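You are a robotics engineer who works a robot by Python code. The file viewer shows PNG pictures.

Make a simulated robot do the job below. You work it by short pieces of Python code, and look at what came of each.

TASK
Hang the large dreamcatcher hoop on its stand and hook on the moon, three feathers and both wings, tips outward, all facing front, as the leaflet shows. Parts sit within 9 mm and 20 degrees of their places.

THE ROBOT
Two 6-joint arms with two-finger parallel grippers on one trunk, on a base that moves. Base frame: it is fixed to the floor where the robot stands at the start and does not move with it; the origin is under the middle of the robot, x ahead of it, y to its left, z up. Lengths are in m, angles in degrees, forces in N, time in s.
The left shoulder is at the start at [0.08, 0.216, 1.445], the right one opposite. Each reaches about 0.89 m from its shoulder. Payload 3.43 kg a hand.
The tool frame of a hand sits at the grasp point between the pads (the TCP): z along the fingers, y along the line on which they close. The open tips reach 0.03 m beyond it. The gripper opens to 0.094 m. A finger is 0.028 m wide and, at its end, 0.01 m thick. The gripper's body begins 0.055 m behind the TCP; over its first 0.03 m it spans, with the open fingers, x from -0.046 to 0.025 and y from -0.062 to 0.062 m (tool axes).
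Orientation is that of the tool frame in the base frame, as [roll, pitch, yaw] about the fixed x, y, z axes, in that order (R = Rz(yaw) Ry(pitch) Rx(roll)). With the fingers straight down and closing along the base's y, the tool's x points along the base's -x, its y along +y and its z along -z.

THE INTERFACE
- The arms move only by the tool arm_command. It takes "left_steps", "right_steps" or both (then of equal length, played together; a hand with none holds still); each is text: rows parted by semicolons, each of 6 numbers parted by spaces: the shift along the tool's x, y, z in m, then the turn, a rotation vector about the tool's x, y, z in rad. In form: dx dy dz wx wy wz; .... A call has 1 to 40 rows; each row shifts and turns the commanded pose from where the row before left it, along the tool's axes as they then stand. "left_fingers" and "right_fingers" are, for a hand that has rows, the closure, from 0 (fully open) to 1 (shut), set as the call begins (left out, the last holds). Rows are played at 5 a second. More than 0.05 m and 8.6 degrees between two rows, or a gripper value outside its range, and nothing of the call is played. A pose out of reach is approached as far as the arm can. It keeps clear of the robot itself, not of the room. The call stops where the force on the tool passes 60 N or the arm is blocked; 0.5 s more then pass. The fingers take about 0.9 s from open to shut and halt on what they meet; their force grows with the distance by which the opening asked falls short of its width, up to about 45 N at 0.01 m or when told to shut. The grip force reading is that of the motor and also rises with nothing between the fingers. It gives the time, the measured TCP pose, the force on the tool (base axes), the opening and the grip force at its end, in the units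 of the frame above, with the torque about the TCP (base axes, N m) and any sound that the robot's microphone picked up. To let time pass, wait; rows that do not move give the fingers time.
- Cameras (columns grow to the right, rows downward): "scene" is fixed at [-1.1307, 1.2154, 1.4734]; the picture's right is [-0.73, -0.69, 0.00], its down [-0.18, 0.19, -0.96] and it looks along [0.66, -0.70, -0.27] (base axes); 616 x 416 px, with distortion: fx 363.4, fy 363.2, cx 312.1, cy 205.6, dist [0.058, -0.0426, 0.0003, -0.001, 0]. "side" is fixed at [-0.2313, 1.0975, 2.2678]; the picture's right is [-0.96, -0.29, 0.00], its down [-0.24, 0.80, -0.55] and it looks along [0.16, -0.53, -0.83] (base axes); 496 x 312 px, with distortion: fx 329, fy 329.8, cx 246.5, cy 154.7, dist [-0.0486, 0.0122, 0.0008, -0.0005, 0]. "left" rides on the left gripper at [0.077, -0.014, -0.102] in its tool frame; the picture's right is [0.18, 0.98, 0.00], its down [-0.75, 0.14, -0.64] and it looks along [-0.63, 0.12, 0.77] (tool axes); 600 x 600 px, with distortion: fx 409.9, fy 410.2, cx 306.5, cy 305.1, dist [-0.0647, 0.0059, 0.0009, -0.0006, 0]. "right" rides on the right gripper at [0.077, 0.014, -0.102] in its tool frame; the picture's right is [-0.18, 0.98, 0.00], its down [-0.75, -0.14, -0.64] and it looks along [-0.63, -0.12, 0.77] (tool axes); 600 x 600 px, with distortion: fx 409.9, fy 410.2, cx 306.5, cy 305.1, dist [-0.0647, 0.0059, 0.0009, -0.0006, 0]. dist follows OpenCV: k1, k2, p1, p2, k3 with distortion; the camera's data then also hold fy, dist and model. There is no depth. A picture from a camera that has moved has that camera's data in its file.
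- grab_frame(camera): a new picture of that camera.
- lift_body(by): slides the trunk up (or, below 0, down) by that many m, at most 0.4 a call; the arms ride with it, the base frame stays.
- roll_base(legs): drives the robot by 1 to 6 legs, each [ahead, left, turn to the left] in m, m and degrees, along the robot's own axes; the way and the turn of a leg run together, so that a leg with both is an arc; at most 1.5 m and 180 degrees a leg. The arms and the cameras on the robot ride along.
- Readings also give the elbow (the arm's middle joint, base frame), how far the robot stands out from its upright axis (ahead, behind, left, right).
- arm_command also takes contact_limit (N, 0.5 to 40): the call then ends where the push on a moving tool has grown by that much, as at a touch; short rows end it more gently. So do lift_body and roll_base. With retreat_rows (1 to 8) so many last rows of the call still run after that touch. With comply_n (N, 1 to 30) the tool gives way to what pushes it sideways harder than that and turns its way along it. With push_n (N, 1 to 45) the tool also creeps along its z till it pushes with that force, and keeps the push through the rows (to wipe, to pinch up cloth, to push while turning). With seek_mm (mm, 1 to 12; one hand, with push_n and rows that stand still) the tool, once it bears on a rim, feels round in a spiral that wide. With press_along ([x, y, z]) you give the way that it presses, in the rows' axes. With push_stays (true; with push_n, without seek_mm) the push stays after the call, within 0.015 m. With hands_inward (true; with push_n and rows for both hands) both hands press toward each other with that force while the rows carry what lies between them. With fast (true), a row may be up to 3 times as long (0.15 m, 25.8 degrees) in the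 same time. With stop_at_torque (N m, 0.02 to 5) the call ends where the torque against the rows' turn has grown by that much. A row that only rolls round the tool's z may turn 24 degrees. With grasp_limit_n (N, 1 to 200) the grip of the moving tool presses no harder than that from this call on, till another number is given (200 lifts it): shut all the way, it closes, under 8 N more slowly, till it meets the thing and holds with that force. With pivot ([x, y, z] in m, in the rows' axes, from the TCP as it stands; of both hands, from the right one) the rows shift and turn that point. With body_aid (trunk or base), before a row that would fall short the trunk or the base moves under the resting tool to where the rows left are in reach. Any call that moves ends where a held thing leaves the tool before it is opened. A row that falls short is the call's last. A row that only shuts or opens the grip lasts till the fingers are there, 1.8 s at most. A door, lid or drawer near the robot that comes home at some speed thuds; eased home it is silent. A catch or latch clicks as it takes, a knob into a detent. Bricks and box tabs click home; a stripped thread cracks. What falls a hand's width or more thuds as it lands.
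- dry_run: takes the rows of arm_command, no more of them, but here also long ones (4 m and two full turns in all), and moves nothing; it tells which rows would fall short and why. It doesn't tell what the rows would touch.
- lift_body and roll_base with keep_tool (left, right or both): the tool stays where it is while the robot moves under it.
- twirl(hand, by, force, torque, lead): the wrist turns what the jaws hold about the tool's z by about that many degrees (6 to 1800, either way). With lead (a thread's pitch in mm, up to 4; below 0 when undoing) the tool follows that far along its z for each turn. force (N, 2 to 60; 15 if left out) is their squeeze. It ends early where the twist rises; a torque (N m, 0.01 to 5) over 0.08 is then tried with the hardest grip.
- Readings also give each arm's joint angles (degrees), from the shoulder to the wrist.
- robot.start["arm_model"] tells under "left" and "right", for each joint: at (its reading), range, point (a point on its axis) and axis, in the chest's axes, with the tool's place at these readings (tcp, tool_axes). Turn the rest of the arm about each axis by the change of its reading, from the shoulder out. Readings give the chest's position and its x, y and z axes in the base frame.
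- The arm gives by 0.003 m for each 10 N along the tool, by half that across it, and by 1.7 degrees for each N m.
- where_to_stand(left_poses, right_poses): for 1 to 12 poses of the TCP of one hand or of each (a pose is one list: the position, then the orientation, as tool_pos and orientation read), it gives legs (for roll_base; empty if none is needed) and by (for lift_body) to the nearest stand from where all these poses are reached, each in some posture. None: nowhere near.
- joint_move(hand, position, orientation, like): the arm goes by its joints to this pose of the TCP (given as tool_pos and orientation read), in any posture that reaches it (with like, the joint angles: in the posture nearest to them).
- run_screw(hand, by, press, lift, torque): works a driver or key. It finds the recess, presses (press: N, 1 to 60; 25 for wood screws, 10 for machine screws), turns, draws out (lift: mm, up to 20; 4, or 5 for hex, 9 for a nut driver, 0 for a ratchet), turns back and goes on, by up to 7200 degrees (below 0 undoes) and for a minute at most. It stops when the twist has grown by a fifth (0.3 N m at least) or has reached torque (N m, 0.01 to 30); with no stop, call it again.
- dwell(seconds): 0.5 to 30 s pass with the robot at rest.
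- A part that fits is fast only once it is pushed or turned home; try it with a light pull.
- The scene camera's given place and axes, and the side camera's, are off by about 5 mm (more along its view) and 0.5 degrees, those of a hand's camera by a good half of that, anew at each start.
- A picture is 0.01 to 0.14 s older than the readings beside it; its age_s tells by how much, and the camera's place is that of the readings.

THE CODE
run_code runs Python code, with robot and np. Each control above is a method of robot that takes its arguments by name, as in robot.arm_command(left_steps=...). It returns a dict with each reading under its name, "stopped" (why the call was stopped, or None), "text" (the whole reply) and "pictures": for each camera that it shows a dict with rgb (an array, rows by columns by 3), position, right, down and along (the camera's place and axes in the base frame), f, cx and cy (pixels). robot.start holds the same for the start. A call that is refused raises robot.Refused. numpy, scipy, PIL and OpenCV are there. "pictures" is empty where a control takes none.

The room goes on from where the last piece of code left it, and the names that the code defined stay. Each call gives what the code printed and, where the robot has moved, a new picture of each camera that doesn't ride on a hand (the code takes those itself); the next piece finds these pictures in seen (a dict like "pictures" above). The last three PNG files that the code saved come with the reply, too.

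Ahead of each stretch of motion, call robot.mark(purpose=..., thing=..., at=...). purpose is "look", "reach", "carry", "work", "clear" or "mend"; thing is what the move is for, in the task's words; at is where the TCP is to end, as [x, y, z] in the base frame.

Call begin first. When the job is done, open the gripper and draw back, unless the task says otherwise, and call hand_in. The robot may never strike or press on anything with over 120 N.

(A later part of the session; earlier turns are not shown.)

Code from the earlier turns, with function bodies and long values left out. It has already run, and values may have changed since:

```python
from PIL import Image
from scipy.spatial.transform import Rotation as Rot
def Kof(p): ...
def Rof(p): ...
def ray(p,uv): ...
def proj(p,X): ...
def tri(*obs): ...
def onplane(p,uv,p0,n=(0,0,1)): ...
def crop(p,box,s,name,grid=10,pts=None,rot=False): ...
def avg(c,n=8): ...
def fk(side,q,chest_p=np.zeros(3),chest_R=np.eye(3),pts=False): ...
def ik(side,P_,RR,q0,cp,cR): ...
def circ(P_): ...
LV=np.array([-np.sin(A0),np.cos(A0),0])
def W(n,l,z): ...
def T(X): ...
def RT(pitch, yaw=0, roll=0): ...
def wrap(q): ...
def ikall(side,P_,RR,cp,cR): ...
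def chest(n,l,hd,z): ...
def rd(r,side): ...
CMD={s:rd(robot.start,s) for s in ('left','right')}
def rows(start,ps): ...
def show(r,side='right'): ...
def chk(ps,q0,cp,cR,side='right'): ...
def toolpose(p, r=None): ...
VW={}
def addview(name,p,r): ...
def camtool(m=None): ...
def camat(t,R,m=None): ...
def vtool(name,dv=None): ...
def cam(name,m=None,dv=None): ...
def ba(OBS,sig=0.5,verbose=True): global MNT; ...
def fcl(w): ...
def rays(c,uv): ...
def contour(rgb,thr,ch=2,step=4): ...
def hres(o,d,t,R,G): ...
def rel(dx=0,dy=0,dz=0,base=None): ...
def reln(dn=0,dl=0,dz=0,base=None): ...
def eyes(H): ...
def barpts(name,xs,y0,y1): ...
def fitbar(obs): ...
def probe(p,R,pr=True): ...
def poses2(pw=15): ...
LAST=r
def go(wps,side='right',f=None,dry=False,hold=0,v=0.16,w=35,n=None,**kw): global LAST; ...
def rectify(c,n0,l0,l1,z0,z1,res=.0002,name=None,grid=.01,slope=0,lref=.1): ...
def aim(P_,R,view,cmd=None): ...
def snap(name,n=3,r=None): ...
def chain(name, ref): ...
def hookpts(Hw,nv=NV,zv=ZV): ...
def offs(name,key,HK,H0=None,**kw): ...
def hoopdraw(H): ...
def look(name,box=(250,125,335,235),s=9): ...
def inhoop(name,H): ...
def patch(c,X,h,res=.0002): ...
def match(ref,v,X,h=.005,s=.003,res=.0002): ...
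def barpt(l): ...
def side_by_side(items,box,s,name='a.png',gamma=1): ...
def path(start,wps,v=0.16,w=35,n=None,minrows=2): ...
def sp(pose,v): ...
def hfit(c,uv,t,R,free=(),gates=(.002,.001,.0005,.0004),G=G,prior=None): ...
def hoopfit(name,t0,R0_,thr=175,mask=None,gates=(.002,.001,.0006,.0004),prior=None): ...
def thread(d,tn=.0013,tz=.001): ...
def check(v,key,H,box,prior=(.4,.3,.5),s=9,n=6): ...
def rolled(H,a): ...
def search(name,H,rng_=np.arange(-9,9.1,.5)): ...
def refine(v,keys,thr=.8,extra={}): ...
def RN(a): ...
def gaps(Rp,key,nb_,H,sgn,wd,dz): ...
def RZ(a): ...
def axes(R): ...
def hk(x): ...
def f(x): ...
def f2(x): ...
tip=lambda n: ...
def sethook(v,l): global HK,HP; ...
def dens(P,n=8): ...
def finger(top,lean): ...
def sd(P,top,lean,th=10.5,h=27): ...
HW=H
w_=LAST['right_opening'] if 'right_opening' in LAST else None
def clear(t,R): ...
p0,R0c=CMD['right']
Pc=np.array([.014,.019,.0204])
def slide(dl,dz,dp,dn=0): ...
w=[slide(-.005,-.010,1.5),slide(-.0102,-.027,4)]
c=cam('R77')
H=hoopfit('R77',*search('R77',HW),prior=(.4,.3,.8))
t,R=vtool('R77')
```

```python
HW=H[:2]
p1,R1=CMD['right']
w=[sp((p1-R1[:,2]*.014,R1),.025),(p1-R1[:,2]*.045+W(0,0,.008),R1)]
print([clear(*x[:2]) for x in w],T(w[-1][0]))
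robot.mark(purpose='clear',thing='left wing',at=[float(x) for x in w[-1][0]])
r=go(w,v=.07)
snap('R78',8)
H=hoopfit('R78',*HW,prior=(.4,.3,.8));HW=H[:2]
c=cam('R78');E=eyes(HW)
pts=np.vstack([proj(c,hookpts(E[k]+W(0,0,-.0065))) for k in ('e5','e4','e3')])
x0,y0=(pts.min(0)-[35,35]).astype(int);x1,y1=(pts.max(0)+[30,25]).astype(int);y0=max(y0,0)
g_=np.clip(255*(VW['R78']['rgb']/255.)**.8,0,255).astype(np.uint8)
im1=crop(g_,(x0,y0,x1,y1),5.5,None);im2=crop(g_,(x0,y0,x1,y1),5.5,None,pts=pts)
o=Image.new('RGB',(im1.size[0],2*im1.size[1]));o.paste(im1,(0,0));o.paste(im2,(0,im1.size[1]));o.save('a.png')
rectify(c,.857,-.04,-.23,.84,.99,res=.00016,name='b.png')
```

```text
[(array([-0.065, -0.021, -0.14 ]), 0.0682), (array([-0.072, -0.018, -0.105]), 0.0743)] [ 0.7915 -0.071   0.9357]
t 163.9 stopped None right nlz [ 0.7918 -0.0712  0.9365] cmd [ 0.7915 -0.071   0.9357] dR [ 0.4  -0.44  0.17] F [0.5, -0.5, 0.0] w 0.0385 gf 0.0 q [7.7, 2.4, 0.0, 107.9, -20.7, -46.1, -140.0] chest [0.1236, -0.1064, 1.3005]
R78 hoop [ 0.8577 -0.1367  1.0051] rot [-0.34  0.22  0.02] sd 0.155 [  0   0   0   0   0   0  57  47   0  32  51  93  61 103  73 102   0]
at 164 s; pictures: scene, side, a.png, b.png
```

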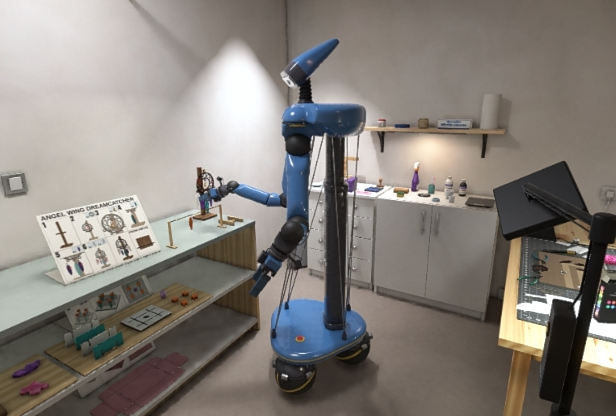

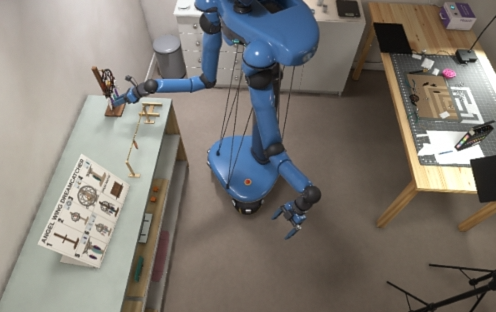

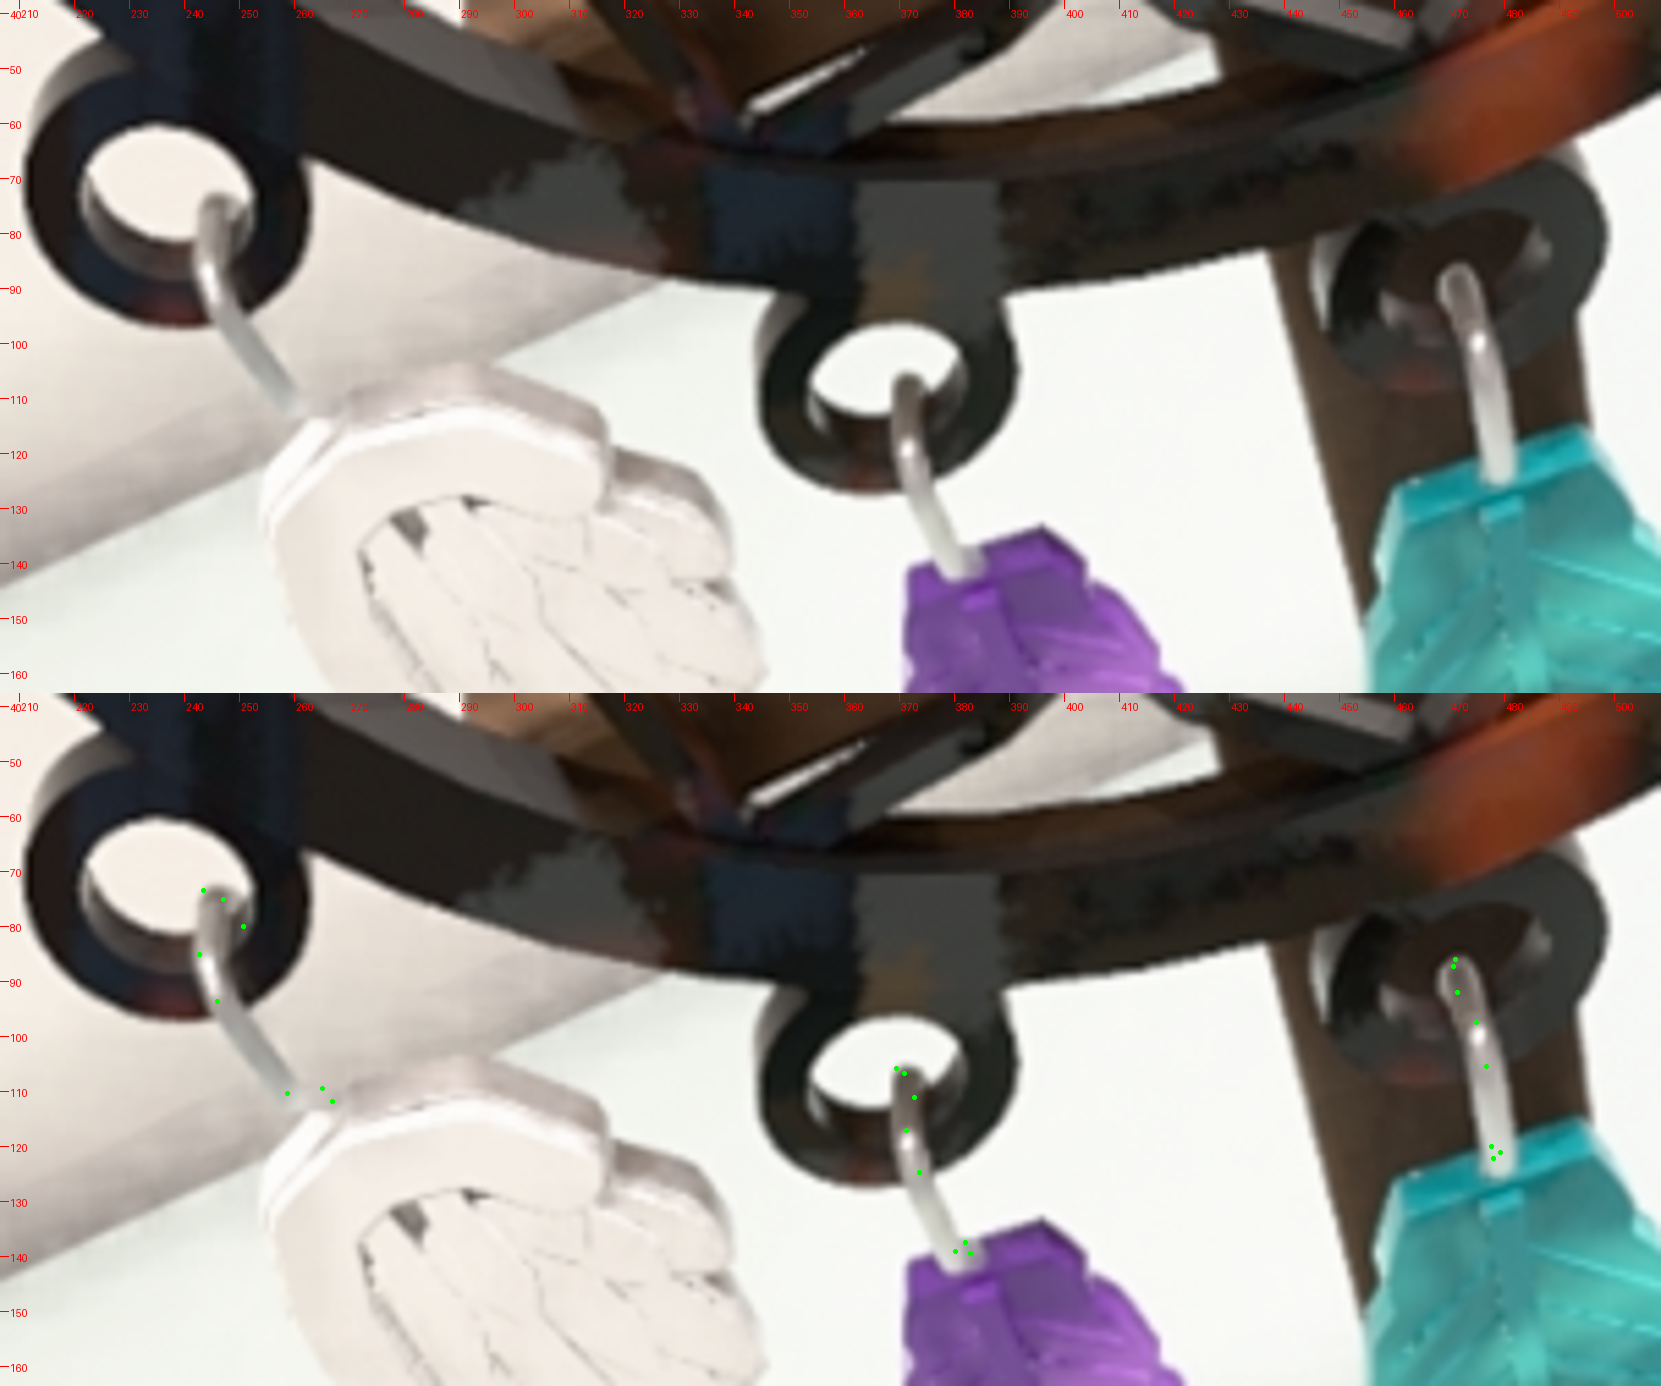

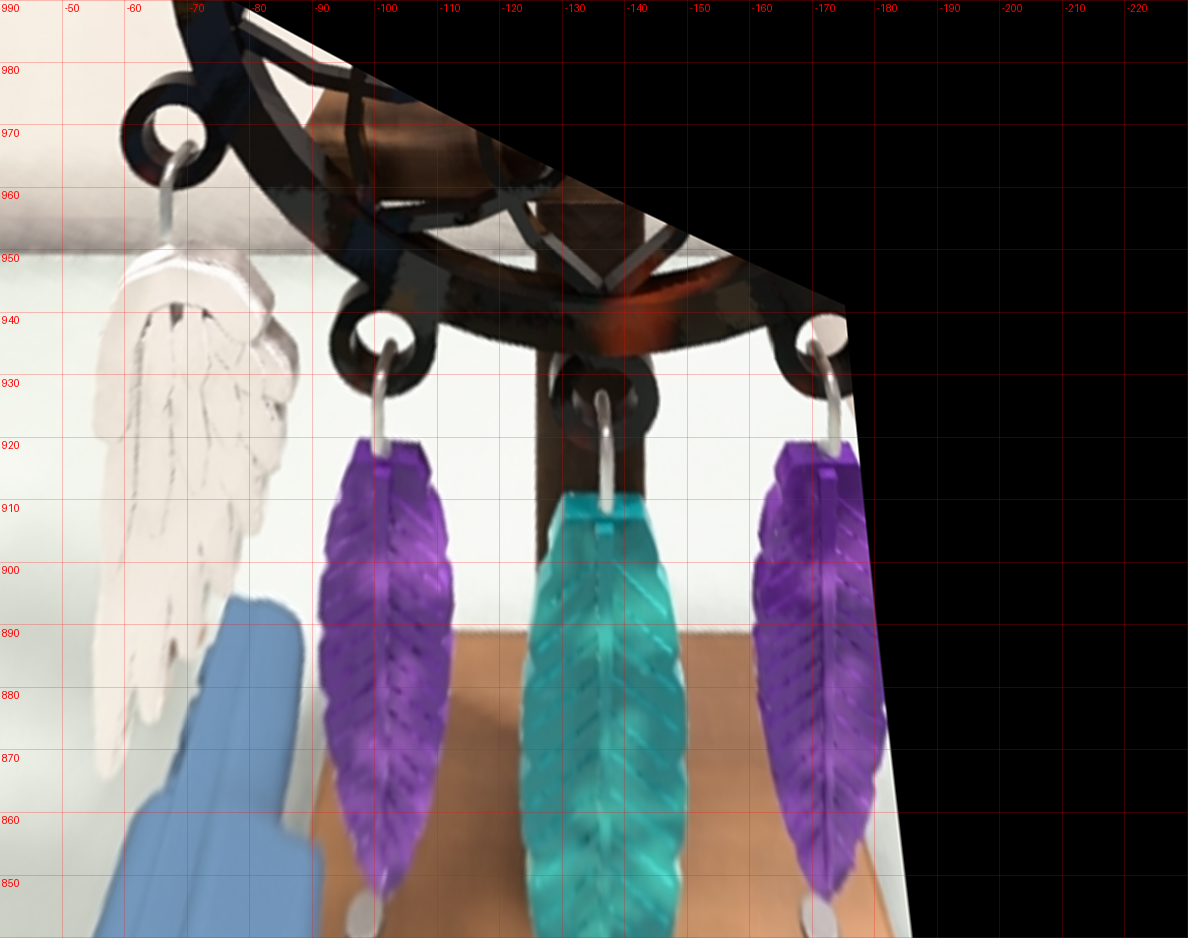

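```python
w=[(W(.76,-.088,.985),RZ(2)@RN(12)@RT(19)),(W(.695,-.118,1.018),RN(5)@RT(8)),(W(.61,-.135,1.025),RT(-1))]
ps=go(w,v=.14,dry=True);print([clear(*x)[1] for x in ps])
ct=camtool();t,R=w[-1]
print(proj(ct,(np.array([W(.858,-.1375,1.10),W(.858,-.1375,.82),W(.858,-.05,.87),W(.858,-.225,.87)])-t)@R))
robot.mark(purpose='clear',thing='dreamcatcher',at=[float(x) for x in w[-1][0]])
r=go(w,f=0.0,v=.14)
snap('R79',10)
c=cam('R79');crop(c,(100,0,500,380),3,'a.png')
H=hoopfit('R79',*HW,prior=(.4,.3,.8))
rectify(c,.857,-.03,-.245,.81,1.11,res=.00025,name='b.png')
```

```text
11 rows every row is in reach
[0.0777, 0.0877, 0.0988, 0.106, 0.1132, 0.1196, 0.1232, 0.1271, 0.1313, 0.1343, 0.1352]
[[286.2991 -11.4316]
 [340.5485 298.5214]
 [250.9601 273.4565]
 [420.7543 247.491 ]]
t 166.5 stopped None right nlz [ 0.6112 -0.1376  1.0253] cmd [ 0.61  -0.135  1.025] dR [ 0.6  -0.13  0.23] F [-0.3, 0.1, 0.0] w 0.0934 gf 0.0 q [-11.8, -27.6, 0.0, 134.9, -74.9, -47.7, -112.6] chest [0.1237, -0.1063, 1.3005]
R79 hoop [ 0.8586 -0.1376  1.0046] rot [-0.38  0.36  0.02] sd 0.156 [  0   9   0   6  26  40  24  39   0   4  23  36  25  39 386 257 170]
at 166 s; pictures: scene, side, a.png, b.png
```

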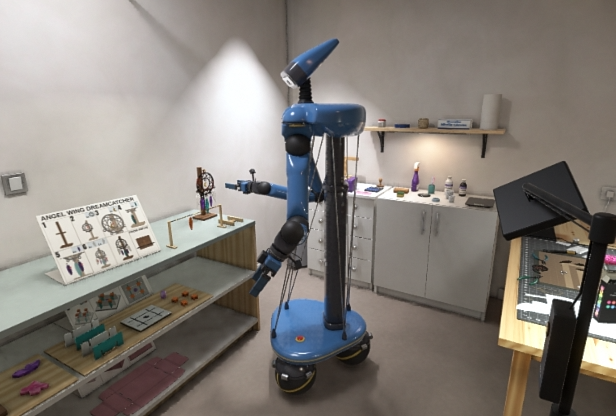

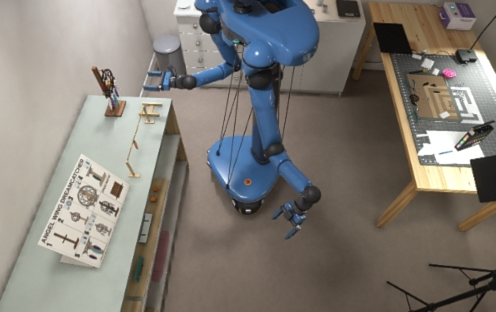

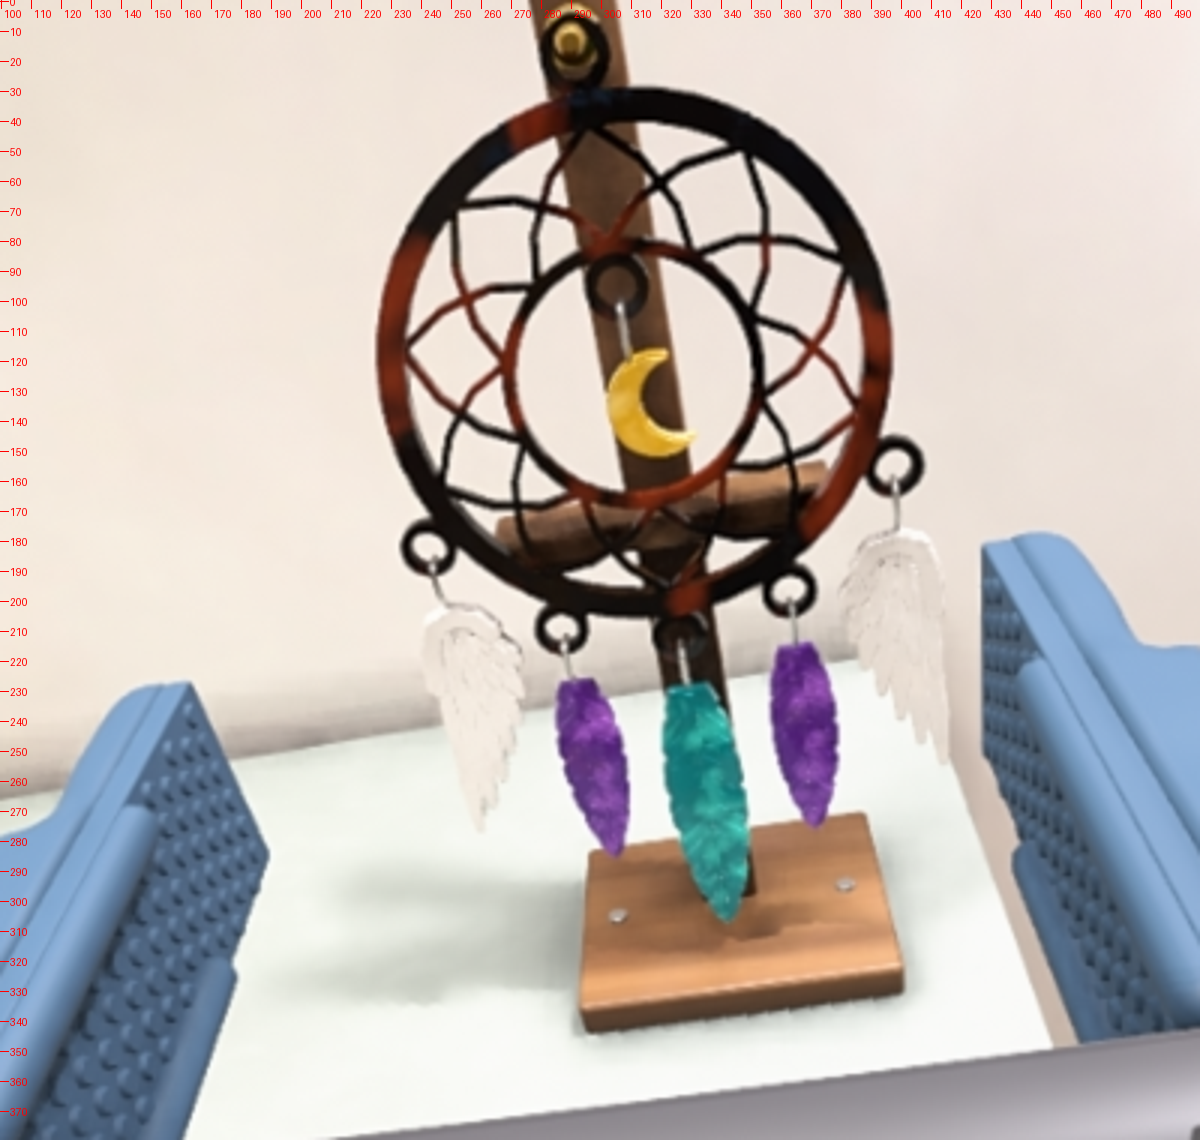

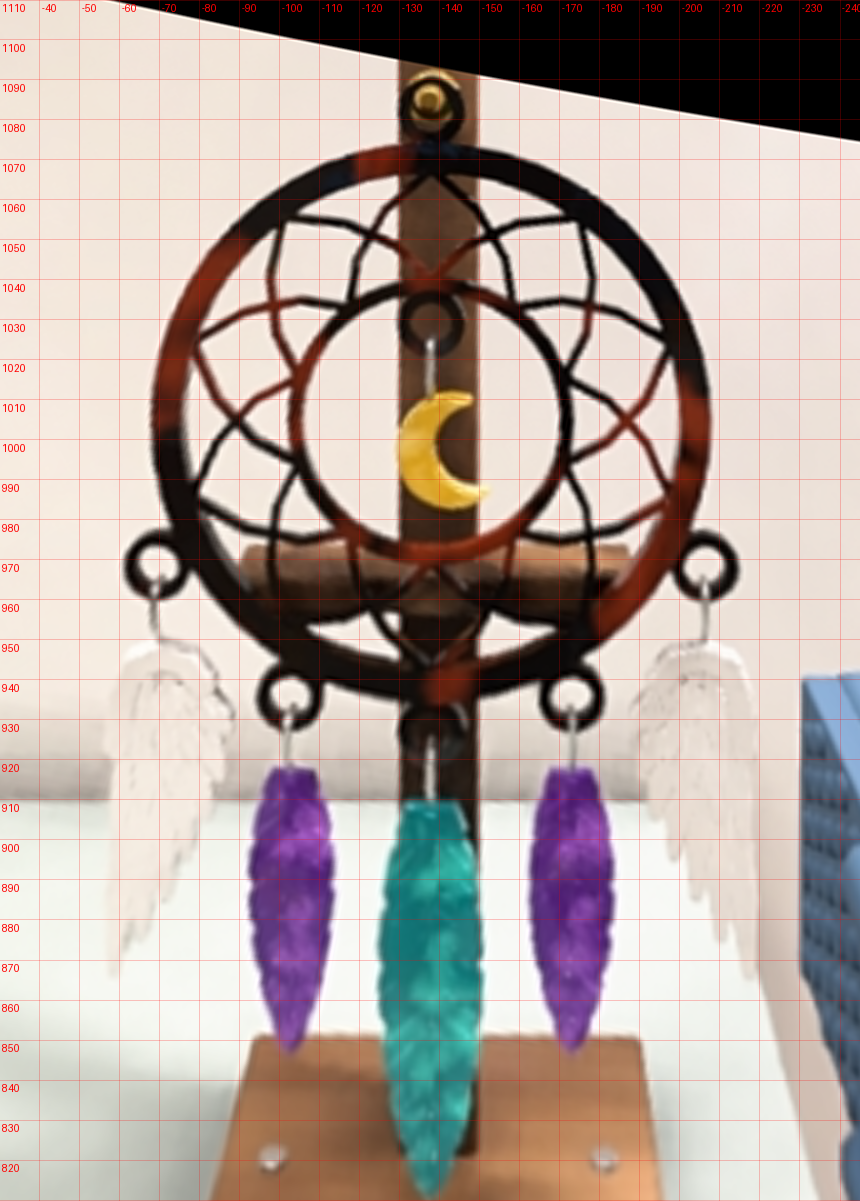

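```python
HW=H[:2];E=eyes(HW);c=cam('R79')
g_=np.clip(255*(VW['R79']['rgb']/255.)**.8,0,255).astype(np.uint8)
ims=[]
for k in ('moon','e5','e4','e3','e2','e1'):
    pts=proj(c,hookpts(E[k]+W(0,0,-.0065)));x,y=proj(c,E[k])[0].astype(int)
    box=(x-12,y-12,x+16,y+30)
    a=crop(g_,box,9,None,grid=0);b=crop(g_,box,9,None,grid=0,pts=pts);ims.append((a,b))
w_,h_=ims[0][0].size
o=Image.new('RGB',(6*w_,2*h_))
for i,(a,b) in enumerate(ims): o.paste(a,(i*w_,0));o.paste(b,(i*w_,h_))
o.save('a.png')
sc=avg('scene');sc=sc['rgb'] if isinstance(sc,dict) else sc
crop(np.asarray(sc),(25,155,265,295),6,'b.png',grid=0)
print(list(VW.keys()))
import glob;print(glob.glob('*.png'))
```

```text
['R0', 'R2', 'R3', 'R4', 'R5', 'R6', 'R7', 'R8', 'R9', 'R10', 'R11', 'R12', 'R13', 'R14', 'R15', 'R16', 'R17', 'R18', 'R19', 'R20', 'R21', 'R22', 'R23', 'R24', 'R25', 'R26', 'R27', 'R28', 'R29', 'R30', 'R31', 'R32', 'R33', 'R34', 'R35', 'R36', 'R37', 'R38', 'R39', 'R40', 'R41', 'R42', 'R43', 'R44', 'R45', 'R46', 'R47', 'R48', 'R49', 'R50', 'R51', 'R52', 'R53', 'R54', 'R55', 'R56', 'R57', 'R58', 'R59', 'R60', 'R61', 'R62', 'R63', 'R64', 'R65', 'R66', 'R67', 'R68', 'R69', 'R70', 'R71', 'R72', 'R73', 'R74', 'R75', 'R76', 'R77', 'R78', 'R79']
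['a.png', 'fixed.png', 'c.png', 'left.png', 'b.png', 'right.png']
at 166 s; pictures: a.png, b.png
```

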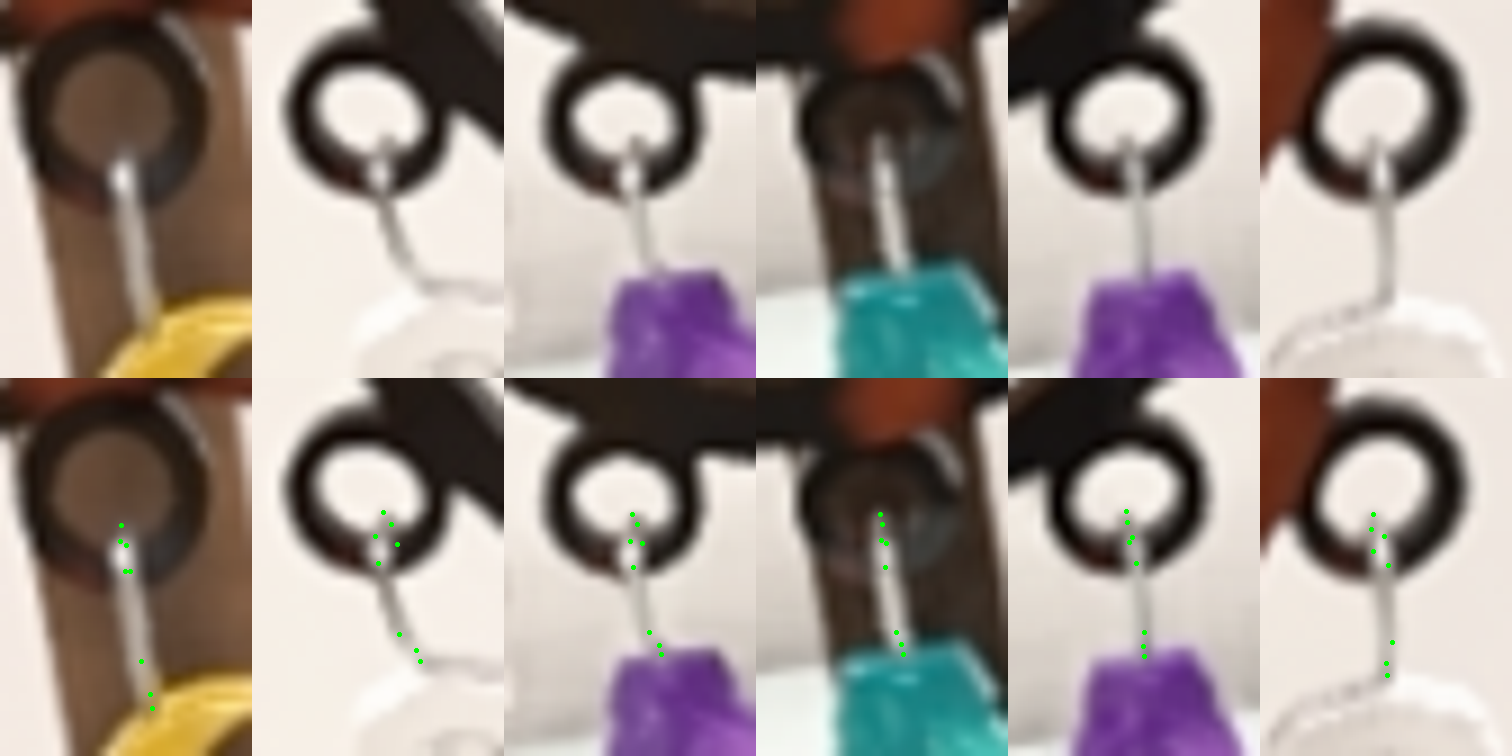

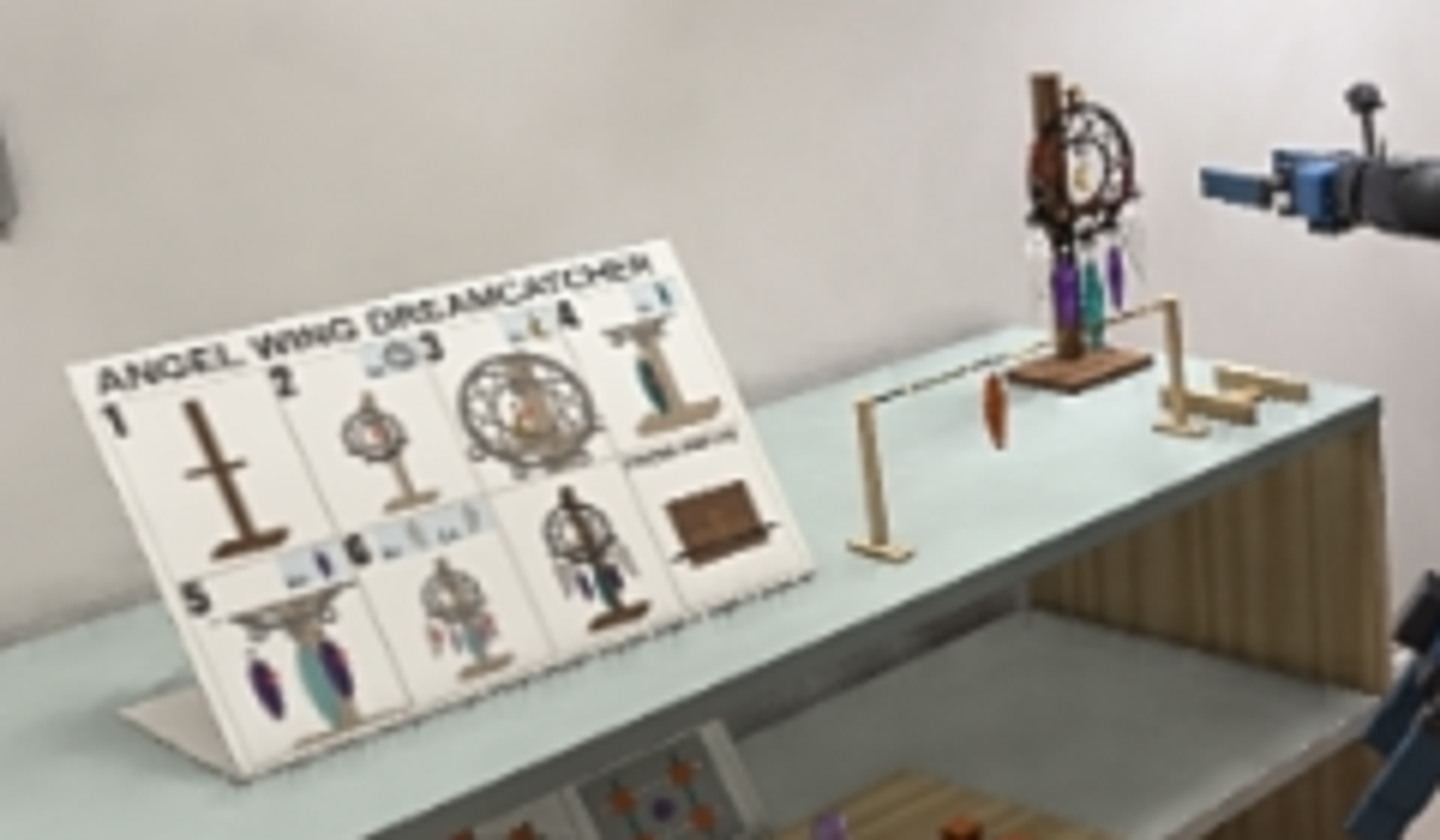

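Request:
hand_in()

```text
Handed in.
```

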